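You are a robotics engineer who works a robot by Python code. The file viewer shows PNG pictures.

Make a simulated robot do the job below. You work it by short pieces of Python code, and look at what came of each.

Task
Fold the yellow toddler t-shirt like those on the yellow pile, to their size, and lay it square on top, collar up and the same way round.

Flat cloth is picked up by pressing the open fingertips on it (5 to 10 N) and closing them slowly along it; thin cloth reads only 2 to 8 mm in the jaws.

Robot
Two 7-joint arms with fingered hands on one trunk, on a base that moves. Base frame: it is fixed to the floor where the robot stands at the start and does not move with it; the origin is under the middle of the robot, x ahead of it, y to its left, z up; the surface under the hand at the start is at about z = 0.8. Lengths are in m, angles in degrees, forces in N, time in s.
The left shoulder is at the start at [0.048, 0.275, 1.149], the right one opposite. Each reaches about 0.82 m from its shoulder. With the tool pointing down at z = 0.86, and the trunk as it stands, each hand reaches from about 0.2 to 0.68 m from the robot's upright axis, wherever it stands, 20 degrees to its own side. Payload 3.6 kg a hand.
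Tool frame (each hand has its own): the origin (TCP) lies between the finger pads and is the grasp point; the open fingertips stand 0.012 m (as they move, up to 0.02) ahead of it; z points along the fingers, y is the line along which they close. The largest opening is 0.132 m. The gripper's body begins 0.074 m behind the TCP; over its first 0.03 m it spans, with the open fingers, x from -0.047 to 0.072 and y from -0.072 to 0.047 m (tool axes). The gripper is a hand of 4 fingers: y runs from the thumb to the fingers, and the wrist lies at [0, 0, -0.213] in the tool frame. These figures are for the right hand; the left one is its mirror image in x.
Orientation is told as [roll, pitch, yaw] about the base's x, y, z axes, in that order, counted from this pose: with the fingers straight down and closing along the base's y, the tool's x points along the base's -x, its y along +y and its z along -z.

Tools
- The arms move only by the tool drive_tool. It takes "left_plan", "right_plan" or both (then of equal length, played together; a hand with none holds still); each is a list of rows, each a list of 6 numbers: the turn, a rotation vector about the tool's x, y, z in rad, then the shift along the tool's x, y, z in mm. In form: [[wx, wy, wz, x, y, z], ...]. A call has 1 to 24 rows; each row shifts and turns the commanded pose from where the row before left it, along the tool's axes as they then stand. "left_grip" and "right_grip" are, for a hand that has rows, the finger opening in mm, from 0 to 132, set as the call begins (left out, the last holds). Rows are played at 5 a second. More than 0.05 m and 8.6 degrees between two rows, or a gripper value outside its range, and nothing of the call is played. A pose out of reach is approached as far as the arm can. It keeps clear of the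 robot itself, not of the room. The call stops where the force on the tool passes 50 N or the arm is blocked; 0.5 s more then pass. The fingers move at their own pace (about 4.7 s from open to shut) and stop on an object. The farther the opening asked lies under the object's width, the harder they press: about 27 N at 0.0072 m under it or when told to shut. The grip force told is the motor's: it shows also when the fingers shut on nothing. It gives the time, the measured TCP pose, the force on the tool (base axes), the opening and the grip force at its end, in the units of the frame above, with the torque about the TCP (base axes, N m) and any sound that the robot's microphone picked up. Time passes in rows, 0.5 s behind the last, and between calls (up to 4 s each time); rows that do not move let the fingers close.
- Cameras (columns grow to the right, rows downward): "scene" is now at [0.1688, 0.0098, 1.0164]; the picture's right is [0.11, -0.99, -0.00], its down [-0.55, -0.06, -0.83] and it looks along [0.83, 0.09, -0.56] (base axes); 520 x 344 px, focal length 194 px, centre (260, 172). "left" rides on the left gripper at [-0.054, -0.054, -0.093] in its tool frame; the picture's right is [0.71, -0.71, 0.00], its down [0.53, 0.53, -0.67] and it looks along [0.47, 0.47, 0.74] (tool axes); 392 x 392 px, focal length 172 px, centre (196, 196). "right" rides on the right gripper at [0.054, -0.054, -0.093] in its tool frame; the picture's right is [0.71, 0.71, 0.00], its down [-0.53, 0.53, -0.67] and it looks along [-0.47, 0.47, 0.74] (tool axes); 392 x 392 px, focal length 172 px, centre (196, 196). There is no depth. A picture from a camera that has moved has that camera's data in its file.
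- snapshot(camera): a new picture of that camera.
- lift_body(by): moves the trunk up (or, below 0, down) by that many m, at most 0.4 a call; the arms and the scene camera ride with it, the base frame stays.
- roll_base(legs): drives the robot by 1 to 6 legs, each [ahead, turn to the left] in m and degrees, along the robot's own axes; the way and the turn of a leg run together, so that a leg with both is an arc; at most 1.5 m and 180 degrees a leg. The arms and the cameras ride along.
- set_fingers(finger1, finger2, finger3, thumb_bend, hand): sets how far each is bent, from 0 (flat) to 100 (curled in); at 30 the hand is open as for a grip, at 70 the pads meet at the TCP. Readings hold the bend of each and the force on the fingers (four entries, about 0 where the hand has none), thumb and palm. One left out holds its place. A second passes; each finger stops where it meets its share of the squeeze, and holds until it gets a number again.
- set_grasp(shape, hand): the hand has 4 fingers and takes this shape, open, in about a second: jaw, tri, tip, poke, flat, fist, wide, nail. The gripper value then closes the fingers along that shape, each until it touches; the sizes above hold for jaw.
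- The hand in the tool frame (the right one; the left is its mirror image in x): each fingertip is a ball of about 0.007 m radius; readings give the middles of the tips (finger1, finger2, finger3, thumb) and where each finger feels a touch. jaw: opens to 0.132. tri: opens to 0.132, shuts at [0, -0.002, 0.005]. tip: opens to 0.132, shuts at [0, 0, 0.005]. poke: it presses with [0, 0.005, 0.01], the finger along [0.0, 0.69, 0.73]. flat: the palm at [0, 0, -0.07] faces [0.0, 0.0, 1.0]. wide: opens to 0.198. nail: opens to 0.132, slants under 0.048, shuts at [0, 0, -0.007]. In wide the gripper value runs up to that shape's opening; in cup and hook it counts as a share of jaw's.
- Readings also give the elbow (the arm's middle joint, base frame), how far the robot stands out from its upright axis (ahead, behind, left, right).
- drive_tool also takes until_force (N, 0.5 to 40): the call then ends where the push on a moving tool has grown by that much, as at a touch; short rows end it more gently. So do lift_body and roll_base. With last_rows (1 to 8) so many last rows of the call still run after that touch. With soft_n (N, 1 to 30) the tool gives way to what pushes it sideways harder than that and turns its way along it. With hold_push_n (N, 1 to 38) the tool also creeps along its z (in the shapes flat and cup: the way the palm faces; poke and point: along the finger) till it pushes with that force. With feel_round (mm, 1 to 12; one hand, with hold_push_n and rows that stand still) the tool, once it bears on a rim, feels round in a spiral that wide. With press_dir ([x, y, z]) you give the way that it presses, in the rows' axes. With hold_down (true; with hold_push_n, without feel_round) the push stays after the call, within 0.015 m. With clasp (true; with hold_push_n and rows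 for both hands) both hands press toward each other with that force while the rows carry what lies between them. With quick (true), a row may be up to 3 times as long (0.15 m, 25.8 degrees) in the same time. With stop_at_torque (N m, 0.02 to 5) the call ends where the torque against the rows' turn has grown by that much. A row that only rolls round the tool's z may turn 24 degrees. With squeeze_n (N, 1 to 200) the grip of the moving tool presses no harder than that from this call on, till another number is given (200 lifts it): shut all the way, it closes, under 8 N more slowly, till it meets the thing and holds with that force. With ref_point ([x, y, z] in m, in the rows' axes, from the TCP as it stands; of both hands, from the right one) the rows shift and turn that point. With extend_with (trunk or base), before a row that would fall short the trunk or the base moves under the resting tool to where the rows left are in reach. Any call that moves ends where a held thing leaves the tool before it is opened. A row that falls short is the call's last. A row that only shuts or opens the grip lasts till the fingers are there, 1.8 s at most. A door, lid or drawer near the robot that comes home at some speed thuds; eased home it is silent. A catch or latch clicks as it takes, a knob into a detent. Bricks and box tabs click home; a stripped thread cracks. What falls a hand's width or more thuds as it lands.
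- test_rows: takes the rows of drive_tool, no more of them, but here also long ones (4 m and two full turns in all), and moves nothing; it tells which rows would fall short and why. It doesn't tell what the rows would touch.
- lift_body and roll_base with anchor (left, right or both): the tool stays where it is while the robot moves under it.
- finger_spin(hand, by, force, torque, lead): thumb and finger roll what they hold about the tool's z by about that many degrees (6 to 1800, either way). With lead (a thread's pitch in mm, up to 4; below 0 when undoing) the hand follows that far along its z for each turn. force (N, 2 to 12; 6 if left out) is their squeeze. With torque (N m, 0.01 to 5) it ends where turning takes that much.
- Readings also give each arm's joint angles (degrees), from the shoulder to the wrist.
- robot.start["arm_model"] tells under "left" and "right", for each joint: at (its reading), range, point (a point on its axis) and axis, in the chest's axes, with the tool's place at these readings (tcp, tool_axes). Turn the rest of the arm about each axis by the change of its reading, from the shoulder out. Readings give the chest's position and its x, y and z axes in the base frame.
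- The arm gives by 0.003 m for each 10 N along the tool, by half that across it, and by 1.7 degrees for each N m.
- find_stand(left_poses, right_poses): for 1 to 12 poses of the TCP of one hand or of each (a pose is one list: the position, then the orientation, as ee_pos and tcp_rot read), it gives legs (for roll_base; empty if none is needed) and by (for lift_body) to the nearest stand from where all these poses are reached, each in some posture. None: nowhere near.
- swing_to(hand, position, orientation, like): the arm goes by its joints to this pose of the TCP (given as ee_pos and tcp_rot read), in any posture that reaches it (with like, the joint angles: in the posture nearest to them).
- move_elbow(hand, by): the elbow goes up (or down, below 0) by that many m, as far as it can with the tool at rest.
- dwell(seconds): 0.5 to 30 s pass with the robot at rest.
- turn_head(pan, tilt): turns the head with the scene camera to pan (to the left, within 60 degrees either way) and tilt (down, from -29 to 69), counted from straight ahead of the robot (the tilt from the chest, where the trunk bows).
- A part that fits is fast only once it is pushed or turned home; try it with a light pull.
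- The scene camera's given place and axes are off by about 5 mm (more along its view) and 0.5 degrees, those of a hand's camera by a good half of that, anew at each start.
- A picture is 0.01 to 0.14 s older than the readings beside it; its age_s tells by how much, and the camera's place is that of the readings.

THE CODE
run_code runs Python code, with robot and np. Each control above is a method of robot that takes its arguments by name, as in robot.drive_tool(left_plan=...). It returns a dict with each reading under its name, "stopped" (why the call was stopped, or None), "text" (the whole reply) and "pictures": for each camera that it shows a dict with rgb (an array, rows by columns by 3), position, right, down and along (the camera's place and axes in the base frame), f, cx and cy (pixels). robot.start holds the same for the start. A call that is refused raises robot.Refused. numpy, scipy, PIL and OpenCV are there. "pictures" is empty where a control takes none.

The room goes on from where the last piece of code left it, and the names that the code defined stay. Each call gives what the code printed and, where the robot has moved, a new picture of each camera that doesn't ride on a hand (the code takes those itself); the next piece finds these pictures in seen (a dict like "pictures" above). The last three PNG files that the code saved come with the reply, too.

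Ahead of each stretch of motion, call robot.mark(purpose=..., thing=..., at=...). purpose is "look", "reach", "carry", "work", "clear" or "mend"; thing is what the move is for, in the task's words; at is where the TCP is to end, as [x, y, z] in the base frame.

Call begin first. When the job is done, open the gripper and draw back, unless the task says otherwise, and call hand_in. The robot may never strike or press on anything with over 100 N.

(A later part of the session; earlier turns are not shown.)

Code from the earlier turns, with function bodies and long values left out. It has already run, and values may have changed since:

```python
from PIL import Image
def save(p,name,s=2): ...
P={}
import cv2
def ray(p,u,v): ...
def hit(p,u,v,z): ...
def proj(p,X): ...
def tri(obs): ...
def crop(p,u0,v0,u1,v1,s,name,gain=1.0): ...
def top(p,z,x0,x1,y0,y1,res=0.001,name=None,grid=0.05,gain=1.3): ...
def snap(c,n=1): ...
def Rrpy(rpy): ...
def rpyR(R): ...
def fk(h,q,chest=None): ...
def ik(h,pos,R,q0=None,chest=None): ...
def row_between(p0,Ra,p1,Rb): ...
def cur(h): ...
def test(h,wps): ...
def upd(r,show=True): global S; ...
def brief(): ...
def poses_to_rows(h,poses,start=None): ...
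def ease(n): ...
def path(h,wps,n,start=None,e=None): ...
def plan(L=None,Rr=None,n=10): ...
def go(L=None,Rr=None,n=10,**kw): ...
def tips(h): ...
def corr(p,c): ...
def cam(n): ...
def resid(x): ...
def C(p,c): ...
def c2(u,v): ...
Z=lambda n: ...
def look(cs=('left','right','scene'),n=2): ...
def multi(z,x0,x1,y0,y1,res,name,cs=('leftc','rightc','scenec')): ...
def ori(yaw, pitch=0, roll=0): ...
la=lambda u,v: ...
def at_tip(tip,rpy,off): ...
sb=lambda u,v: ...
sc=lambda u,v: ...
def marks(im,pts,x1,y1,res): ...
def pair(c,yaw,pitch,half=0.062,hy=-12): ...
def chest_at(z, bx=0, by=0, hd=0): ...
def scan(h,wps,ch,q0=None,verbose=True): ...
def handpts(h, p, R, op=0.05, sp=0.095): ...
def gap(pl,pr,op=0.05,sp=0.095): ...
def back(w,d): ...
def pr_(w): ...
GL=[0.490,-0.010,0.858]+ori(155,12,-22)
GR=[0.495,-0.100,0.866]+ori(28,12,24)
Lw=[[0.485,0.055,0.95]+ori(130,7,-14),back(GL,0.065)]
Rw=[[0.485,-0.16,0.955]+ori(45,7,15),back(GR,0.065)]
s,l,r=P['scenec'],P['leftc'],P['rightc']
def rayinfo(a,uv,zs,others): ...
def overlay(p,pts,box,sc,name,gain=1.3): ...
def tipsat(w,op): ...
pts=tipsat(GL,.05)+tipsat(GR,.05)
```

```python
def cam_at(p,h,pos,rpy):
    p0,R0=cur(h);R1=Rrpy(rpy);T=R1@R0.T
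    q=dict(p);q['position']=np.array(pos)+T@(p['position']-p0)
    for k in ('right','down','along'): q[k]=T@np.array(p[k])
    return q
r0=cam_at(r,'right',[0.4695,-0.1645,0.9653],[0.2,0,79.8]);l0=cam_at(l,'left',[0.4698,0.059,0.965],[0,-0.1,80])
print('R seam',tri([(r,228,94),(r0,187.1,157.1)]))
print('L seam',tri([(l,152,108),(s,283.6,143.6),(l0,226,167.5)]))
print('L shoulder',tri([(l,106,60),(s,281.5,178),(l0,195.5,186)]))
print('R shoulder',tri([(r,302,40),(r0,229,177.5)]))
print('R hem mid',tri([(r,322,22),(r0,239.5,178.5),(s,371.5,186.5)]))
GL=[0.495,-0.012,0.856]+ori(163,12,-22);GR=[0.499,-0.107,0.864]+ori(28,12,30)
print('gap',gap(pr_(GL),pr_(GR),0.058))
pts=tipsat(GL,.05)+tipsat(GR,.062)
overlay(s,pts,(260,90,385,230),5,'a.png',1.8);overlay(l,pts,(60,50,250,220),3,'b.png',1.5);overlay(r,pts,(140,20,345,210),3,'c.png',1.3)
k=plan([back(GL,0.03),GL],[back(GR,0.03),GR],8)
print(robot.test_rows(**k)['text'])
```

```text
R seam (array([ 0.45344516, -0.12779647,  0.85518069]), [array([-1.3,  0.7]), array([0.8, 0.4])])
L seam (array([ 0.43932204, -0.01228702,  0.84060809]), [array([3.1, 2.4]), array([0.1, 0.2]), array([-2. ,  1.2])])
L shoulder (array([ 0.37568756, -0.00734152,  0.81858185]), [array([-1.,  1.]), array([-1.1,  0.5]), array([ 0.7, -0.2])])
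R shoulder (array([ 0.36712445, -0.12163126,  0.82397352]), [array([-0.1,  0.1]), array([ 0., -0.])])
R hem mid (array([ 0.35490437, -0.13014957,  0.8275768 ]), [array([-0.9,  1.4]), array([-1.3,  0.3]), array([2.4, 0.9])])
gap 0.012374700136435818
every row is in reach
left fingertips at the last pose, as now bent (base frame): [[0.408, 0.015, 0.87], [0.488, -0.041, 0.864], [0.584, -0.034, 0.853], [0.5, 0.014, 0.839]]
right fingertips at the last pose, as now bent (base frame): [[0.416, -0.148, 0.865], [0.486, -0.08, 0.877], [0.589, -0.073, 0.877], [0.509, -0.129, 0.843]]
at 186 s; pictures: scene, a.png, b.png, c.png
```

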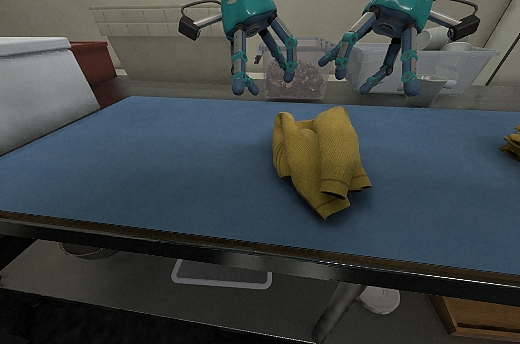

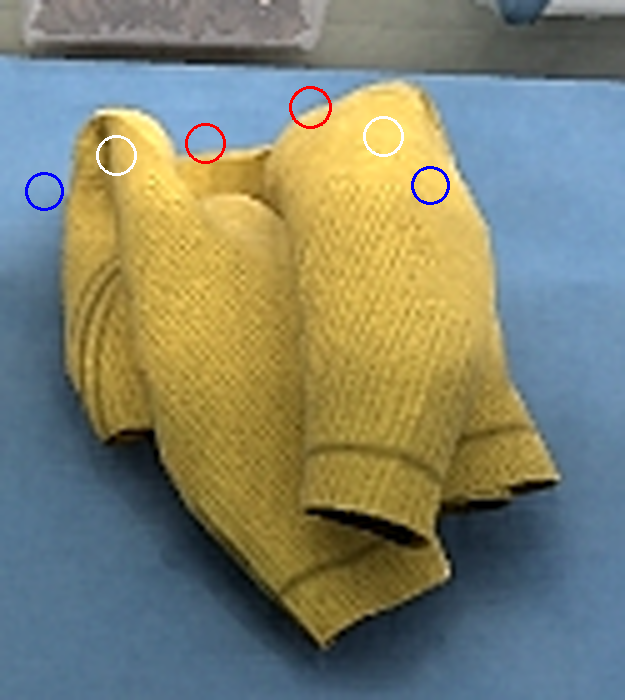

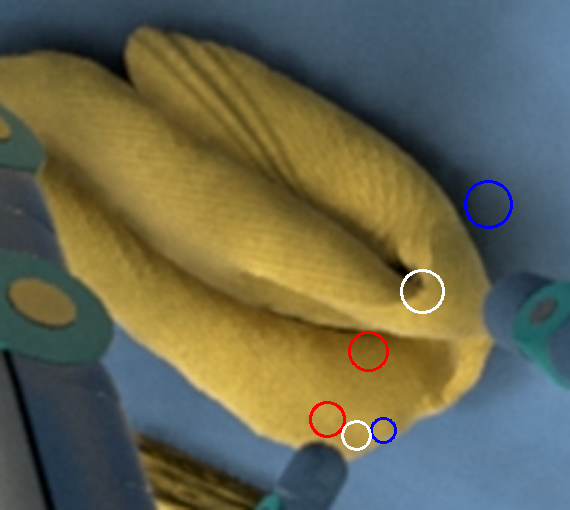

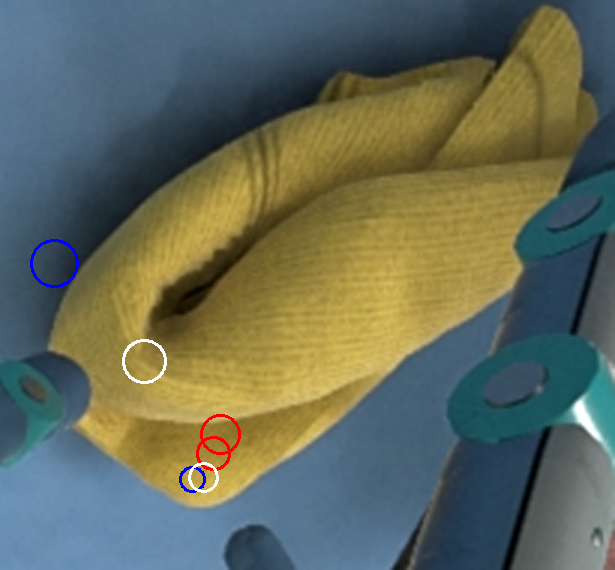

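```python
GL=[0.494,-0.012,0.856]+ori(163,20,-24);GR=[0.498,-0.107,0.864]+ori(27,20,30)
print('gap',gap(pr_(GL),pr_(GR),0.058))
k=plan([back(GL,0.035),GL],[back(GR,0.035),GR],9)
t=robot.test_rows(**k)['text'];print(t)
if t.startswith('every'):
    upd(robot.drive_tool(**k,right_grip=62))
look(['scene','right','left'],2)
```

```text
gap 0.013212371111409051
every row is in reach
left fingertips at the last pose, as now bent (base frame): [[0.409, 0.015, 0.881], [0.488, -0.041, 0.866], [0.582, -0.034, 0.841], [0.497, 0.013, 0.837]]
right fingertips at the last pose, as now bent (base frame): [[0.415, -0.146, 0.878], [0.487, -0.08, 0.879], [0.589, -0.074, 0.864], [0.505, -0.13, 0.842]]
t 187.9 stopped None
  left [0.4941, -0.0122, 0.8559] [28.7, -12.5, 164.3] F [-0.4, -0.4, 0.0] open 0.0496 gf 0.0 ff [0.0, 0.0, 0.0, 0.0, 0.0, 0.0] q [75.7, 18.1, -60.4, 56.6, -79.1, 84.1, 125.8]
  right [0.4975, -0.1076, 0.8643] [35.3, 5.2, 23.3] F [-0.3, -0.1, -0.5] open 0.0616 gf 0.0 ff [0.0, 0.0, 0.0, 0.0, 0.0, 0.1] q [71.4, 39.5, -64.8, 71.1, 113.5, -79.7, -71.9]
at 188 s; pictures: scene, scene.png, right.png, left.png
```

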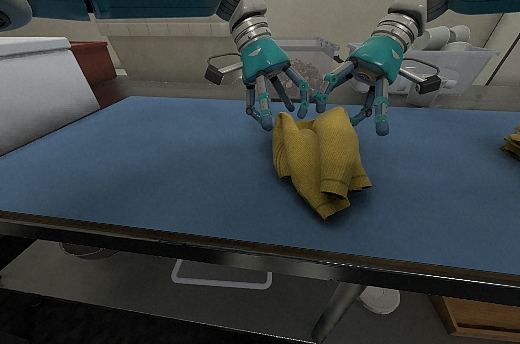

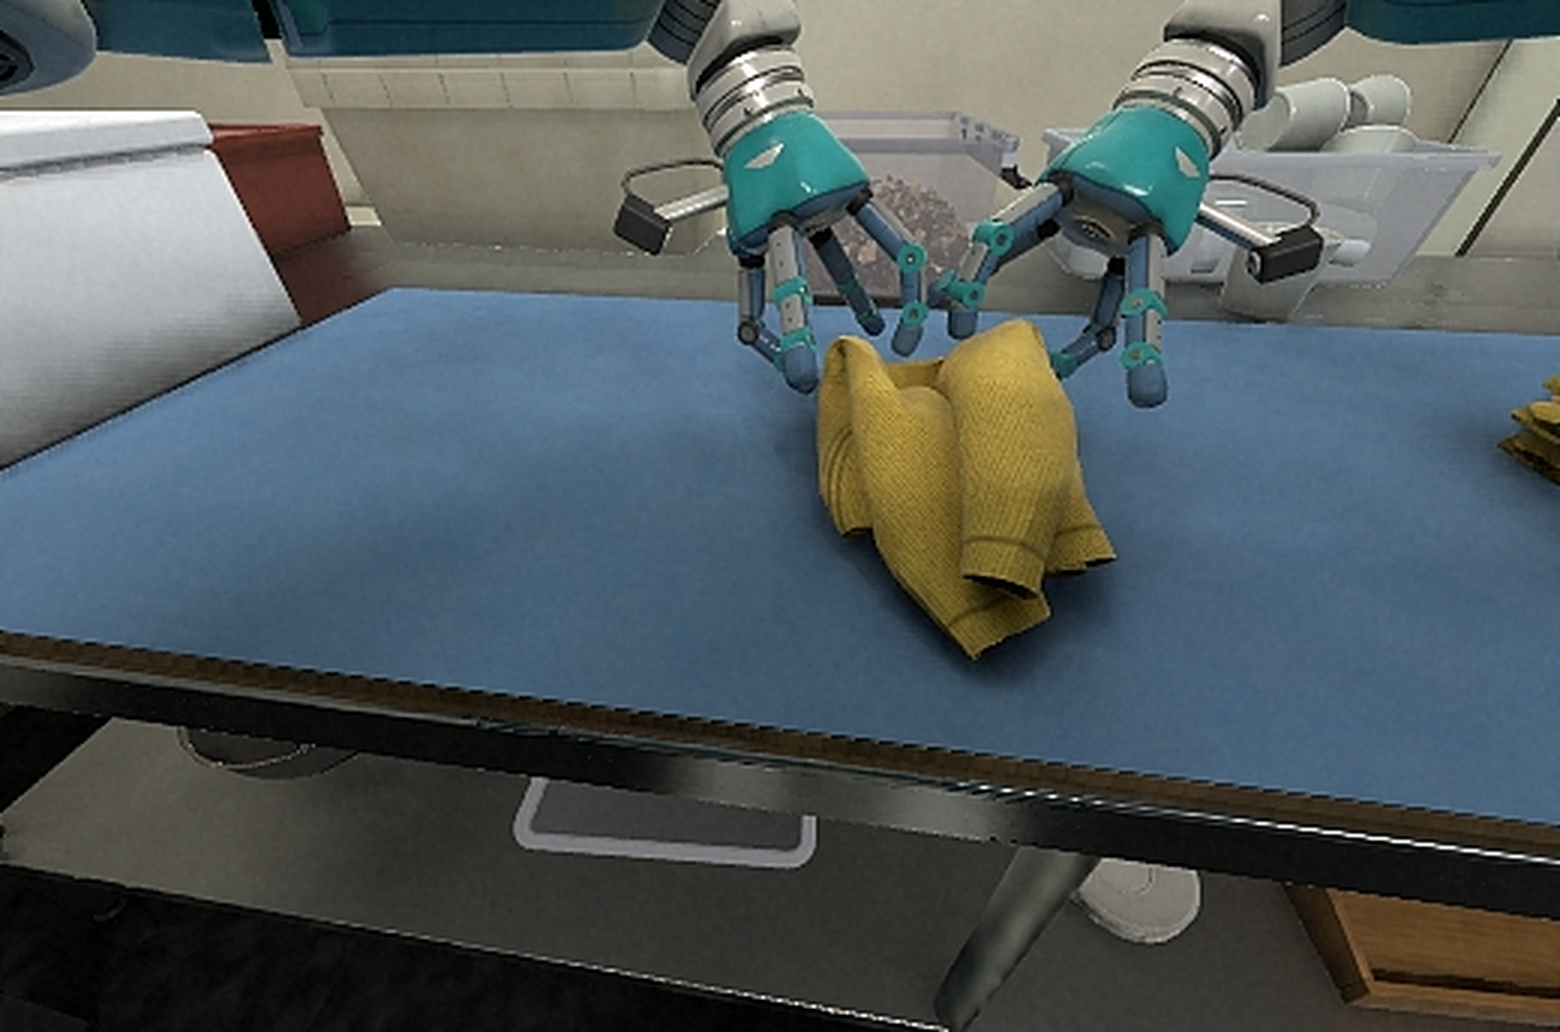

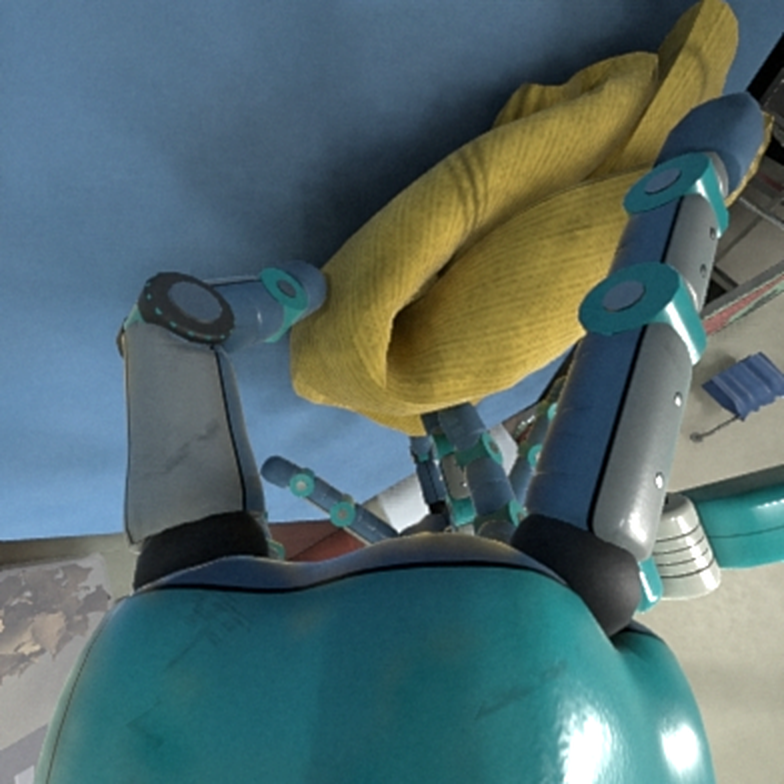

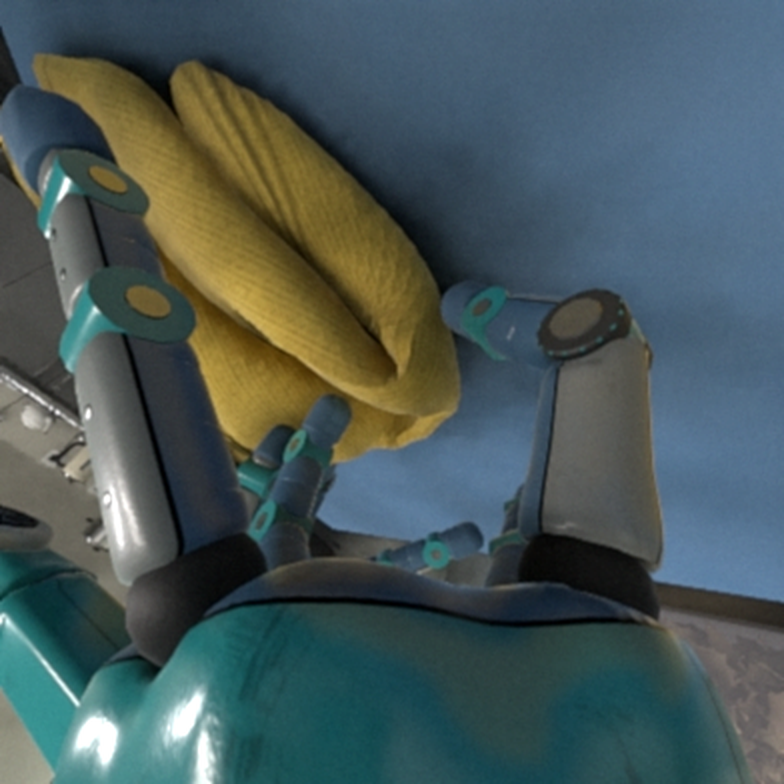

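```python
for h,e in (('left',[-0.89,-0.09,-0.45]),('right',[-0.87,-0.2,-0.43])):
    et=cur(h)[1].T@np.array(e);print(h,np.round(et,2),np.degrees(np.arctan2(et[0],et[2])))
yc=-0.06
Lw=[[0.475,yc+0.066,0.915]+ori(125,12,-28),[0.43,yc+0.071,0.99]+ori(92,4,-34),[0.39,yc+0.071,1.06]+ori(84,0,-35)]
Rw=[[0.478,yc-0.066,0.92]+ori(52,12,32),[0.43,yc-0.071,0.99]+ori(78,4,35),[0.39,yc-0.071,1.06]+ori(84,0,35)]
g=[round(float(gap(a,b,0.004,0.082)),3) for a,b in zip(path('left',Lw,20),path('right',Rw,20))];print(g)
t=robot.test_rows(**plan(Lw,Rw,20))['text'];print(t[:300])
if t.startswith('every') and min(g)>0.004:
    rows=[[0,0,0,0,0,1.0]]*4+Z(9)
    upd(robot.drive_tool(left_plan=rows,right_plan=rows,left_grip=0,right_grip=0,squeeze_n=14))
    look(['scene','right','left'],1)
```

```text
left [-0.72 -0.01  0.7 ] -45.592849377161315
right [ 0.84 -0.16  0.51] 58.74385499869961
[0.03, 0.029, 0.027, 0.025, 0.022, 0.02, 0.017, 0.013, 0.01, 0.007, 0.005, 0.004, 0.002, 0.001, 0.0, 0.0, 0.0, 0.001, 0.003, 0.004]
every row is in reach
left fingertips at the last pose, as now bent (base frame): [[0.399, 0.089, 1.012], [0.359, 0.011, 1.054], [0.38, -0.061, 1.117], [0.42, 0.005, 1.058]]
right fingertips at the last pose, as now bent (base frame): [[0.38, -0.209, 1.013], [0.352, -0.124, 1.058], [0.4, -0.057, 1.1
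at 188 s; pictures: scene
```

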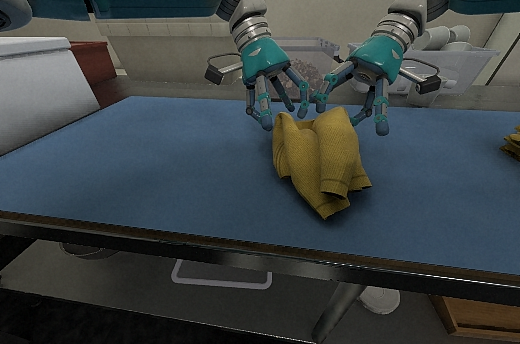

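```python
Lw=[[0.475,yc+0.066,0.915]+ori(112,12,-32),[0.43,yc+0.071,0.99]+ori(82,4,-38),[0.39,yc+0.071,1.06]+ori(80,0,-40)]
Rw=[[0.478,yc-0.066,0.92]+ori(45,14,36),[0.43,yc-0.071,0.99]+ori(68,5,42),[0.39,yc-0.071,1.06]+ori(80,0,45)]
g=[round(float(gap(a,b,0.004,0.082)),3) for a,b in zip(path('left',Lw,22),path('right',Rw,22))];print(g)
t=robot.test_rows(**plan(Lw,Rw,22))['text'];print(t[:100])
if t.startswith('every') and min(g)>0.008:
    rows=[[0,0,0,0,0,1.0]]*4+Z(9)
    upd(robot.drive_tool(left_plan=rows,right_plan=rows,left_grip=0,right_grip=0,squeeze_n=14))
    look(['scene','right','left'],1)
```

```text
[0.032, 0.032, 0.032, 0.033, 0.033, 0.033, 0.032, 0.031, 0.029, 0.028, 0.027, 0.025, 0.023, 0.021, 0.021, 0.023, 0.024, 0.023, 0.023, 0.023, 0.023, 0.023]
every row is in reach
left fingertips at the last pose, as now bent (base frame): [[0.406, 0.084, 1.
t 191.0 stopped None
  left [0.4925, -0.0137, 0.8526] [28.7, -12.5, 164.3] F [0.1, -0.6, 0.1] open 0.0 gf 14.1 ff [0.0, 0.0, 0.1, 0.1, 0.0, 0.1] q [75.4, 17.9, -60.5, 56.7, -79.2, 83.7, 125.8]
  right [0.4969, -0.1053, 0.8613] [35.3, 5.2, 23.3] F [0.0, -0.3, -0.3] open 0.0 gf 13.8 ff [0.1, 0.0, 0.1, 0.0, 0.2, 0.0] q [71.2, 39.1, -64.9, 71.1, 113.3, -79.4, -71.9]
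at 191 s; pictures: scene, scene.png, right.png, left.png
```

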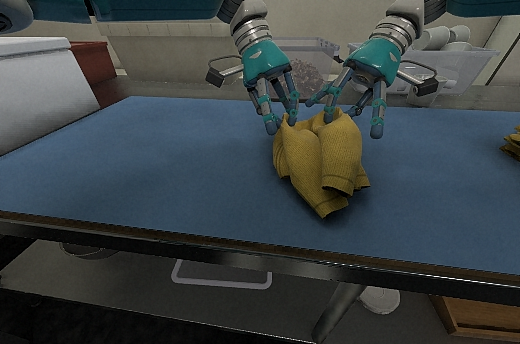

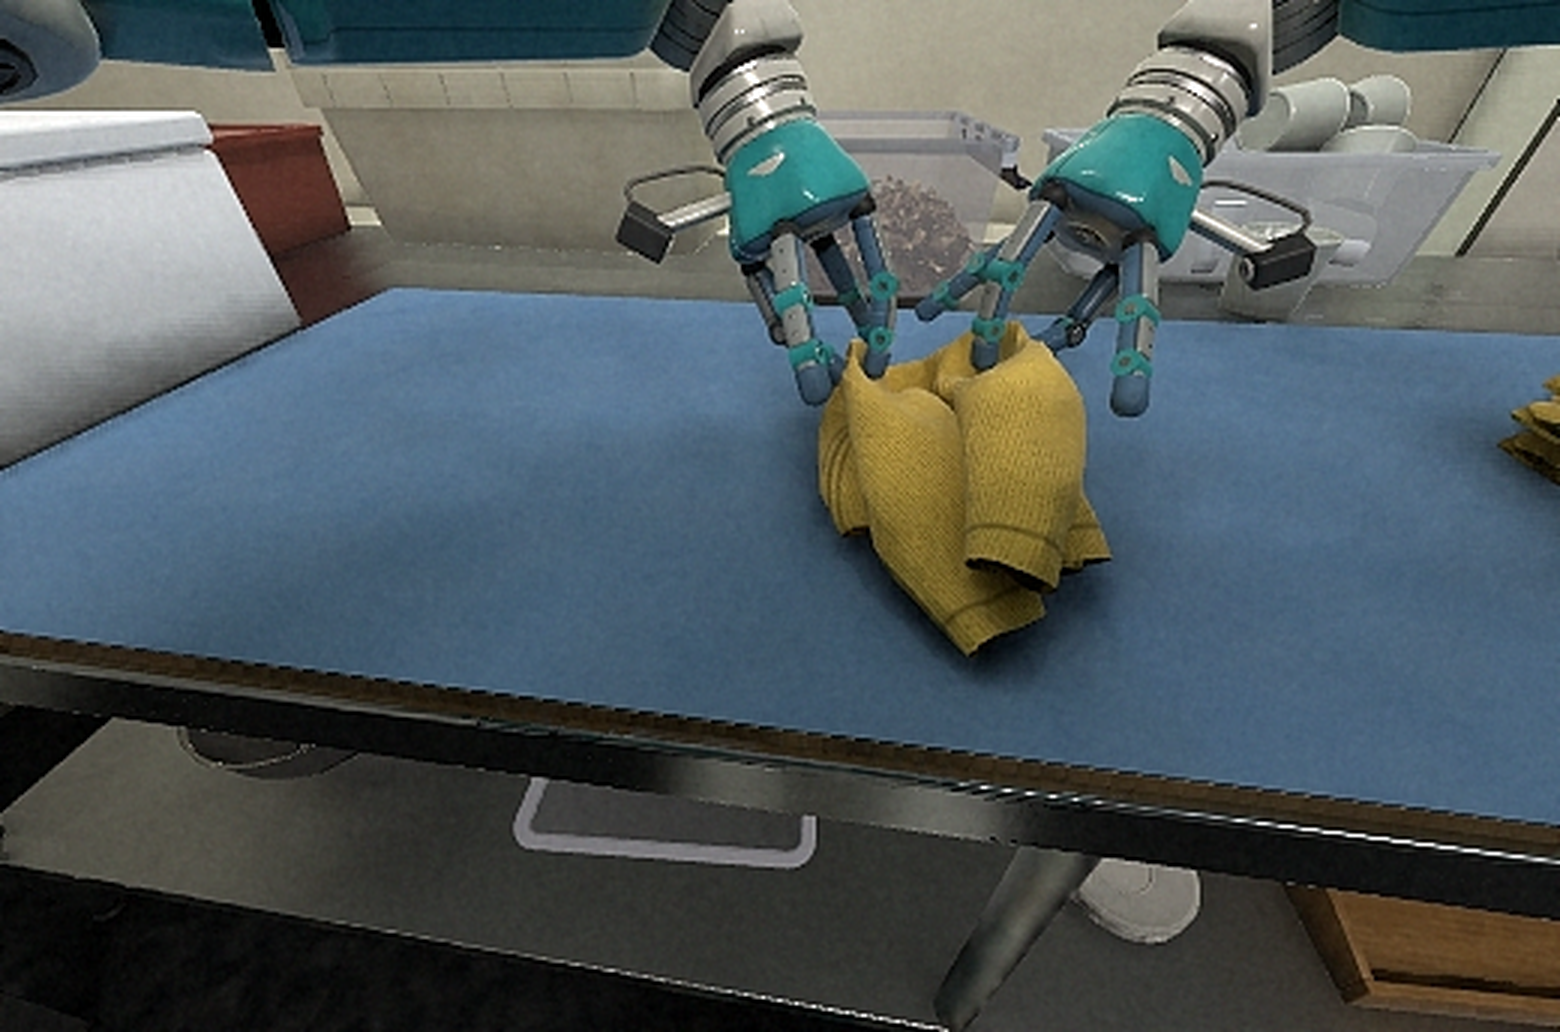

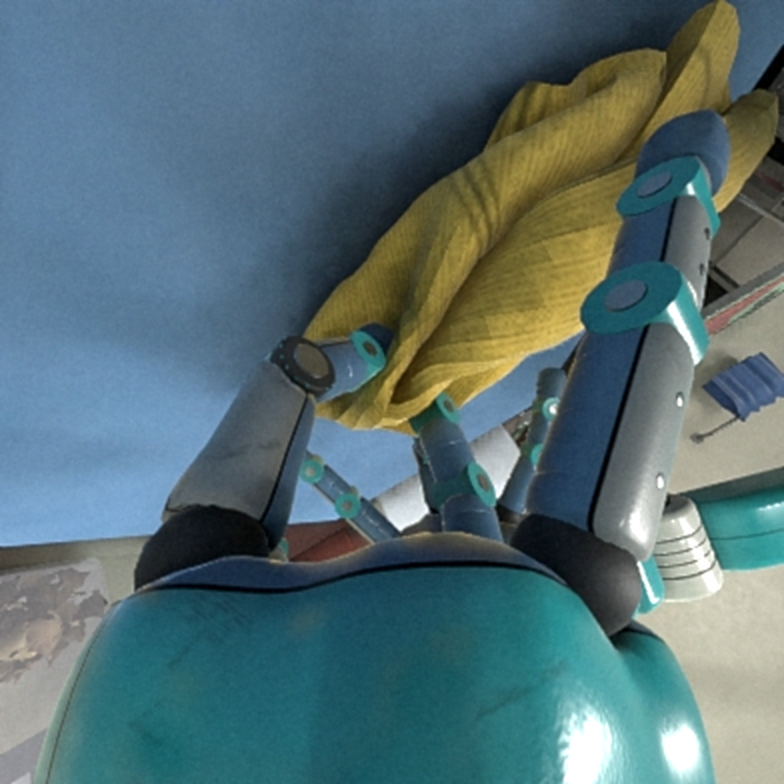

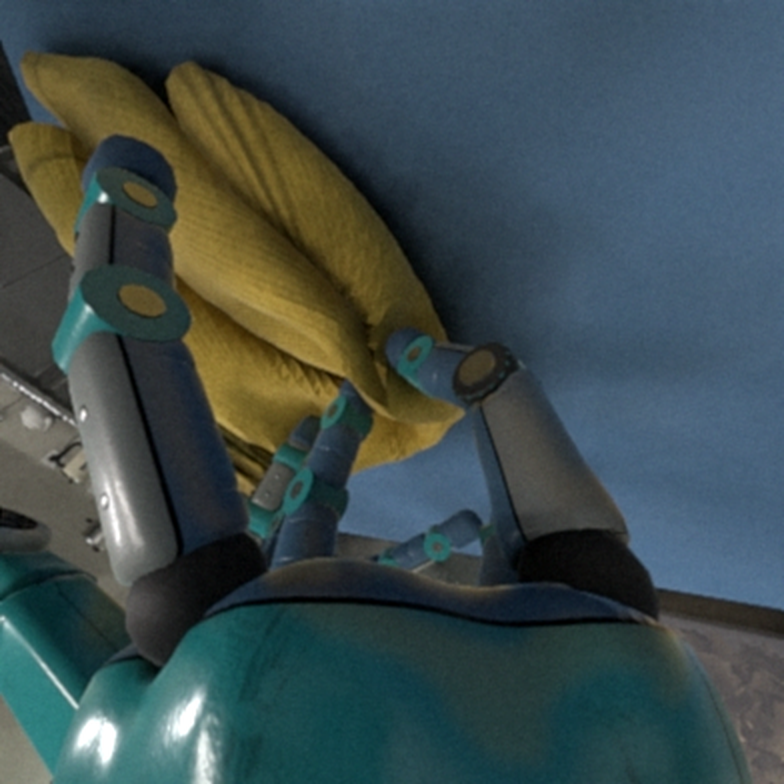

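```python
robot.mark(purpose="mend",thing="folded yellow t-shirt: hang it flat from both corners",at=[0.39,yc-0.068,1.06])
Lw=[[0.475,yc+0.063,0.915]+ori(112,12,-32),[0.43,yc+0.068,0.99]+ori(82,4,-38),[0.39,yc+0.068,1.06]+ori(80,0,-40)]
Rw=[[0.478,yc-0.063,0.92]+ori(45,14,36),[0.43,yc-0.068,0.99]+ori(68,5,42),[0.39,yc-0.068,1.06]+ori(80,0,45)]
go(Lw,Rw,n=22)
look(['scene','right','left'],2)
```

```text
t 195.9 stopped None
  left [0.3906, 0.0079, 1.0605] [-8.5, 39.3, 76.9] F [0.1, -0.8, -0.1] open 0.0 gf 14.2 ff [0.1, 0.0, 0.0, 0.0, 0.0, 0.1] q [75.2, 41.2, -41.9, 113.5, -84.1, 76.4, 75.0]
  right [0.3903, -0.1278, 1.0601] [10.0, -44.1, 75.9] F [-0.4, -0.3, -0.2] open 0.0 gf 13.8 ff [0.0, 0.0, 0.0, 0.1, 0.0, 0.0] q [65.6, 67.0, -39.1, 119.7, 115.2, -66.9, -104.5]
at 197 s; pictures: scene, scene.png, right.png, left.png
```

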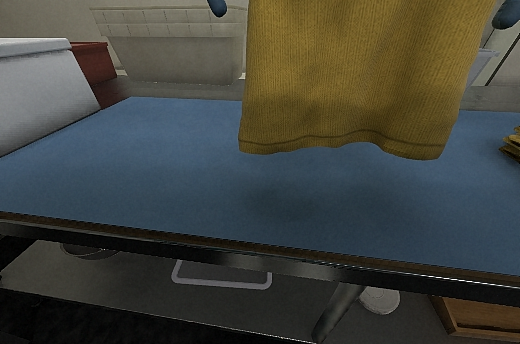

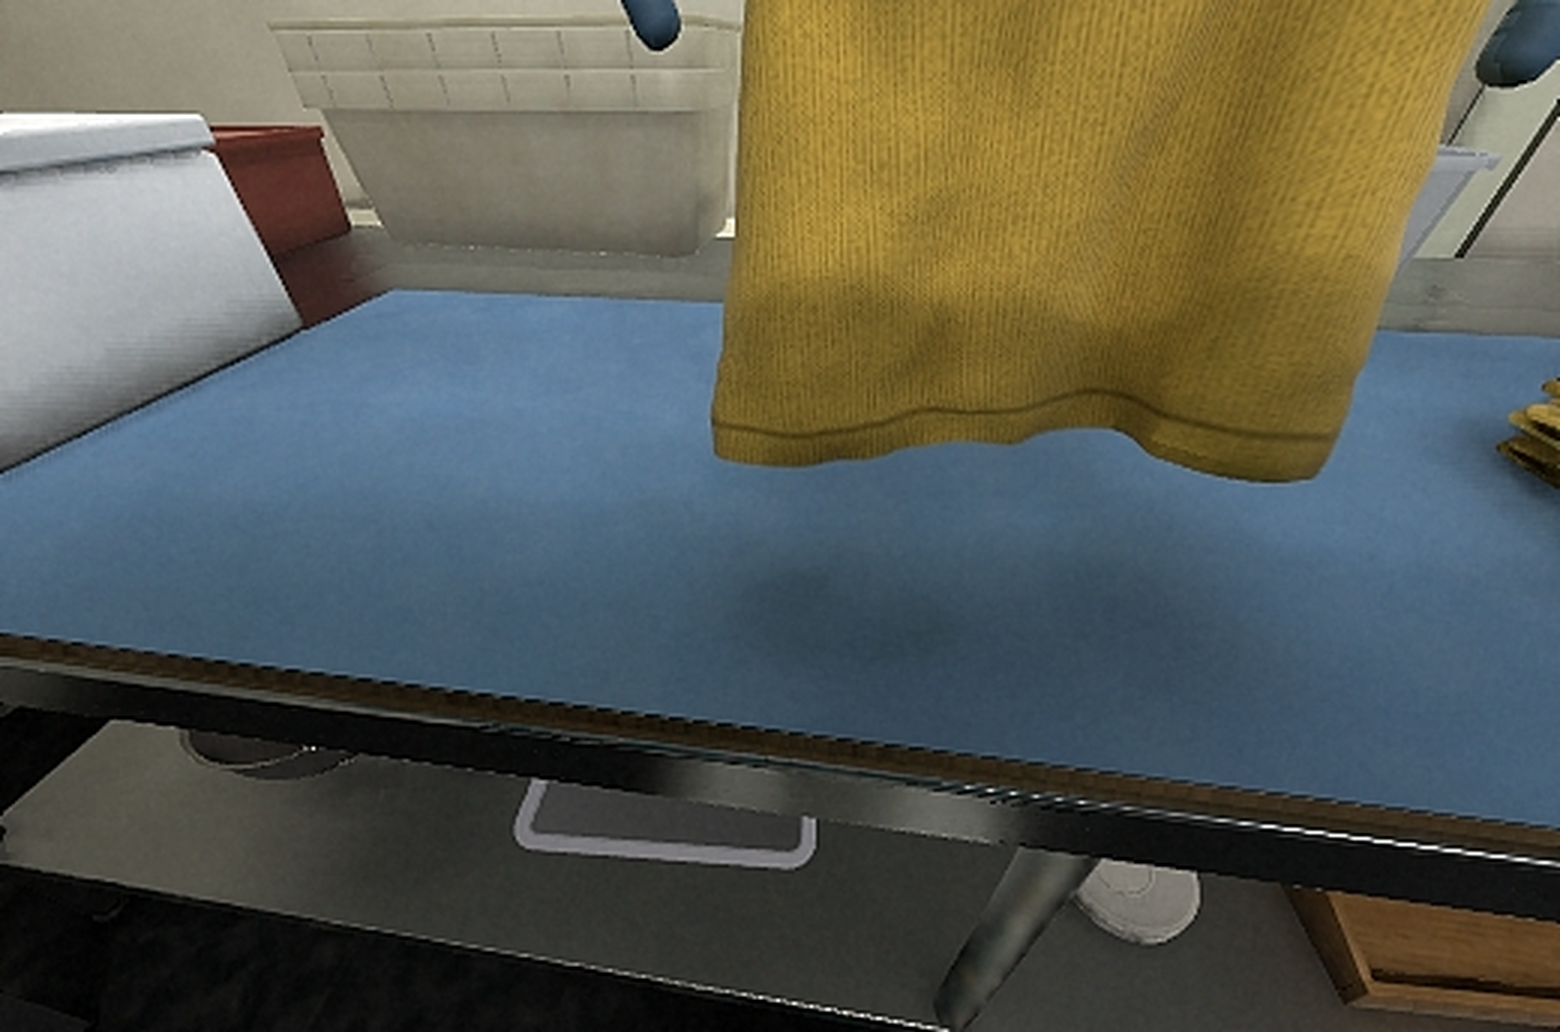

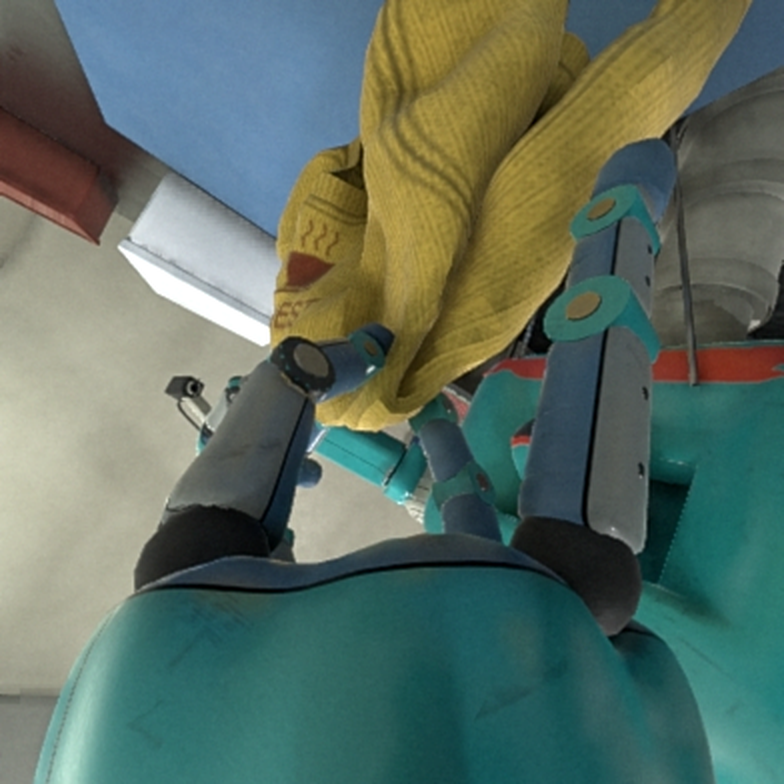

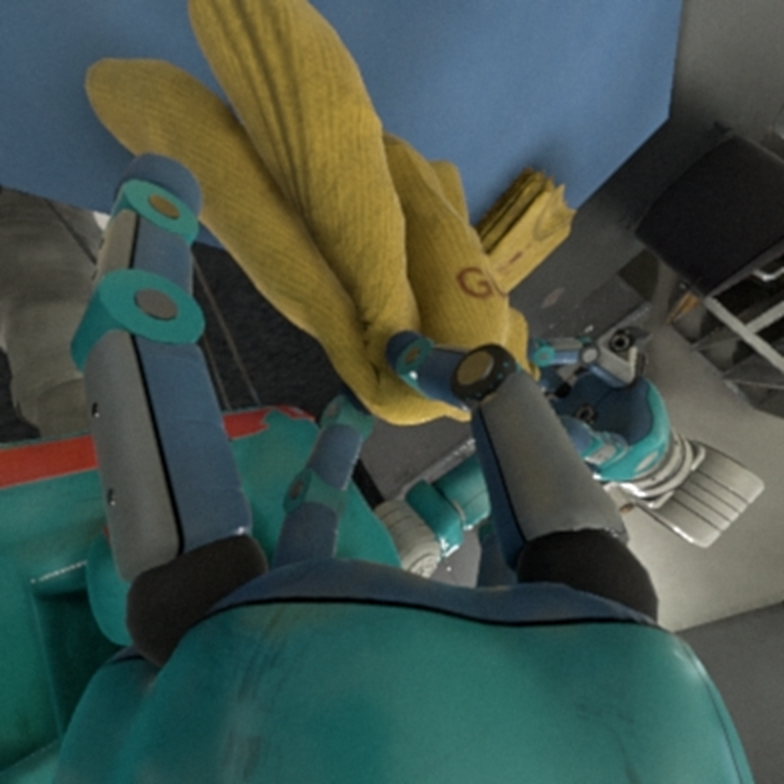

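```python
look(['scene','right','left'],4)
s,l,r=P['scenec'],P['leftc'],P['rightc']
print('L hem');rayinfo(s,(239,152),[0.85,0.86,0.87,0.88,0.89,0.90],[l,r])
print('R hem');rayinfo(s,(440,158),[0.85,0.86,0.87,0.88,0.89,0.90],[r,l])
print('mid hem');rayinfo(s,(365,143),[0.86,0.87,0.88,0.89],[r,l])
crop(l,30,0,290,220,4,'b.png',1.6);crop(r,120,0,392,220,4,'c.png',1.6)
print(tips('left'),tips('right'))
```

```text
L hem
[0.397 0.055 0.85 ] [array([32.3, -7.5]), array([197.6,  83.1])]
[0.382 0.052 0.86 ] [array([38.7, 22.2]), array([202.9,  92.3])]
[0.366 0.049 0.87 ] [array([44.4, 49.1]), array([208.2, 101.5])]
[0.351 0.046 0.88 ] [array([49.7, 73.4]), array([213.4, 110.5])]
[0.335 0.043 0.89 ] [array([54.4, 95.6]), array([218.5, 119.4])]
[0.319 0.04  0.9  ] [array([ 58.8, 116. ]), array([223.6, 128.2])]
R hem
[ 0.4  -0.23  0.85] [array([ 565.4, -418.5]), array([216.6, 100.9])]
[ 0.384 -0.215  0.86 ] [array([ 477.8, -227.9]), array([210.6, 108.4])]
[ 0.369 -0.2    0.87 ] [array([ 425.5, -114.1]), array([204.3, 116.1])]
[ 0.353 -0.185  0.88 ] [array([390.7, -38.5]), array([197.8, 124.1])]
[ 0.337 -0.169  0.89 ] [array([365.9,  15.4]), array([191. , 132.4])]
[ 0.321 -0.154  0.9  ] [array([347.4,  55.8]), array([184. , 141.1])]
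mid hem
[ 0.418 -0.131  0.86 ] [array([268.7, -54.2]), array([194.1,  73.7])]
[ 0.4   -0.121  0.87 ] [array([269.5, -12.1]), array([187.1,  86. ])]
[ 0.382 -0.112  0.88 ] [array([270.2,  22.8]), array([180.1,  98.3])]
[ 0.364 -0.102  0.89 ] [array([270.8,  52.2]), array([173. , 110.7])]
[[ 0.40426795  0.06278205  1.00928586]
 [ 0.38060848  0.00445122  1.05331352]
 [ 0.3757824  -0.05496255  1.11058281]
 [ 0.39632277  0.00300954  1.05626523]] [[ 0.37609159 -0.18301174  1.00224817]
 [ 0.38124977 -0.12193524  1.05664922]
 [ 0.403091   -0.07226614  1.1096514 ]
 [ 0.3970309  -0.12390668  1.05408027]]
at 197 s; pictures: left.png, b.png, c.png
```

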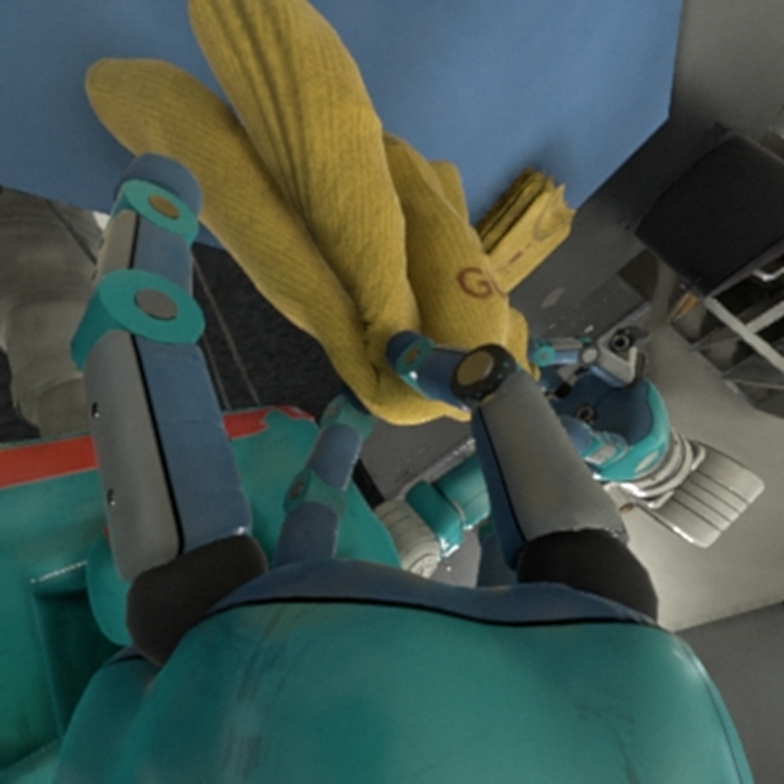

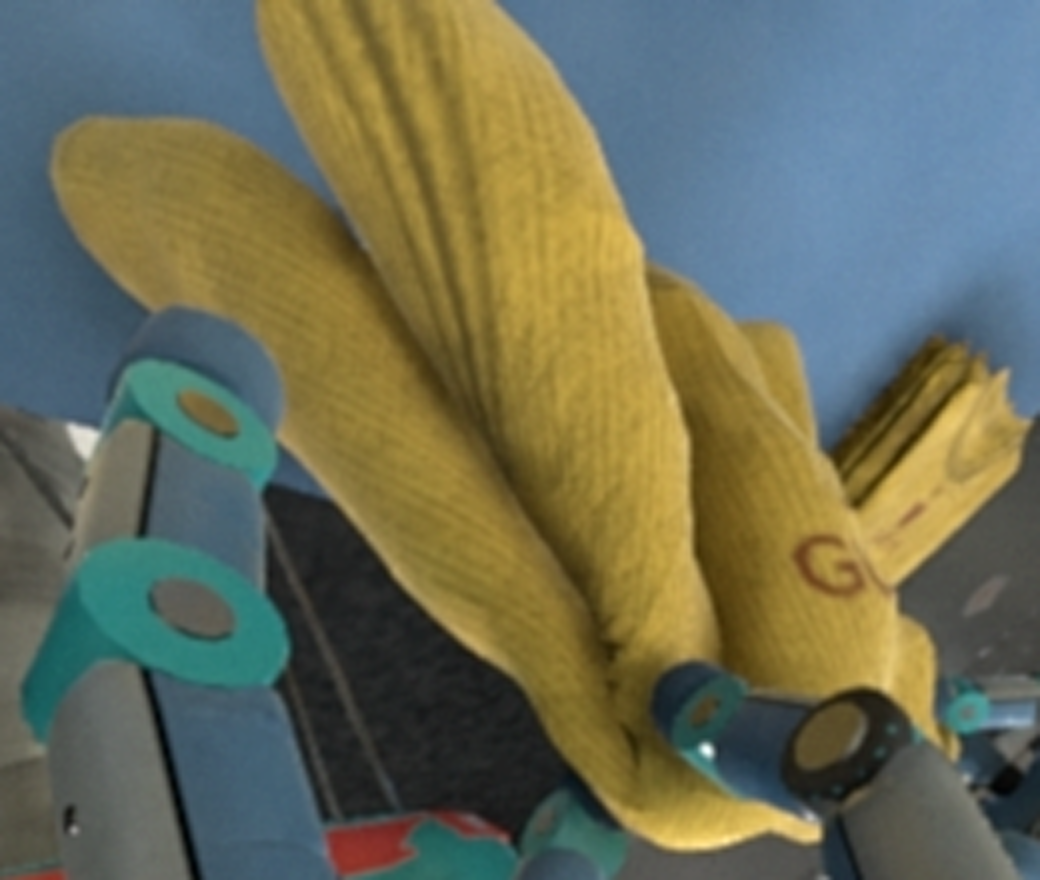

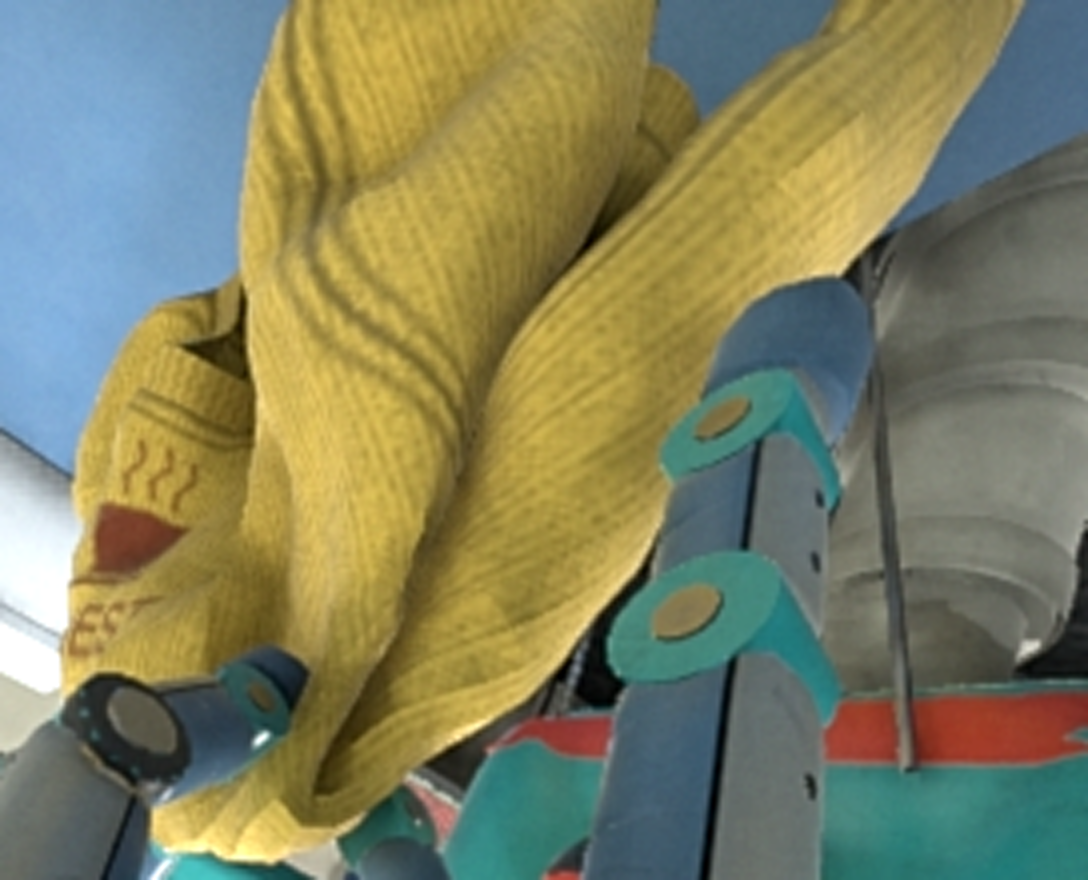

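```python
robot.mark(purpose="mend",thing="folded yellow t-shirt: lay it print up on the mat to true it",at=[0.405,-0.08,0.864])
def two(x,yc,z,pitch,half=0.07,rl=42,rr=46):
    return [x,yc+half,z]+ori(81,pitch,-rl),[x,yc-half,z]+ori(81,pitch,rr)
A=[two(0.50,-0.03,1.055,-8),two(0.575,-0.01,1.03,-14)]
B=[two(0.572,-0.01,1.0,-17),two(0.535,-0.01,0.955,-27),two(0.47,-0.01,0.905,-40),two(0.405,-0.01,0.864,-48)]
W=A+B
Lw=[w[0] for w in W];Rw=[w[1] for w in W]
print([round(float(gap(pr_(a),pr_(b),0.004,0.082)),3) for a,b in W])
for h,w in (('left',Lw[-1]),('right',Rw[-1])):
    a,ra=handpts(h,*pr_(w),0.03,0.095);print(h,'lowest',(a[:,2]-ra).min())
t=robot.test_rows(**plan(Lw,Rw,24))['text'];print(t)
if t.startswith('every'):
    go([w[0] for w in A],[w[1] for w in A],n=12)
    look(['scene','right','left'],2)
```

```text
[0.022, 0.022, 0.022, 0.022, 0.022, 0.022]
left lowest 0.826519160926559
right lowest 0.8011164104931875
every row is in reach
left fingertips at the last pose, as now bent (base frame): [[0.452, 0.113, 0.837], [0.403, 0.056, 0.852], [0.357, -0.001, 0.889], [0.411, 0.056, 0.866]]
right fingertips at the last pose, as now bent (base frame): [[0.44, -0.135, 0.815], [0.401, -0.074, 0.855], [0.374, -0.025, 0.907], [0.413, -0.076, 0.865]]
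t 199.6 stopped None
  left [0.5749, 0.0592, 1.0292] [-24.8, 36.8, 67.1] F [0.1, -0.4, 0.1] open 0.0 gf 13.6 ff [0.0, 0.0, 0.0, 0.1, 0.1, 0.0] q [73.9, 38.4, -42.3, 80.0, -87.0, 72.4, 35.5]
  right [0.5747, -0.0797, 1.0304] [-10.9, -46.5, 91.4] F [-0.5, 0.1, 0.2] open 0.0 gf 13.9 ff [0.0, 0.0, 0.0, 0.0, 0.0, 0.0] q [73.9, 44.8, -47.3, 81.5, 102.6, -65.5, -131.2]
at 201 s; pictures: scene, scene.png, right.png, left.png
```

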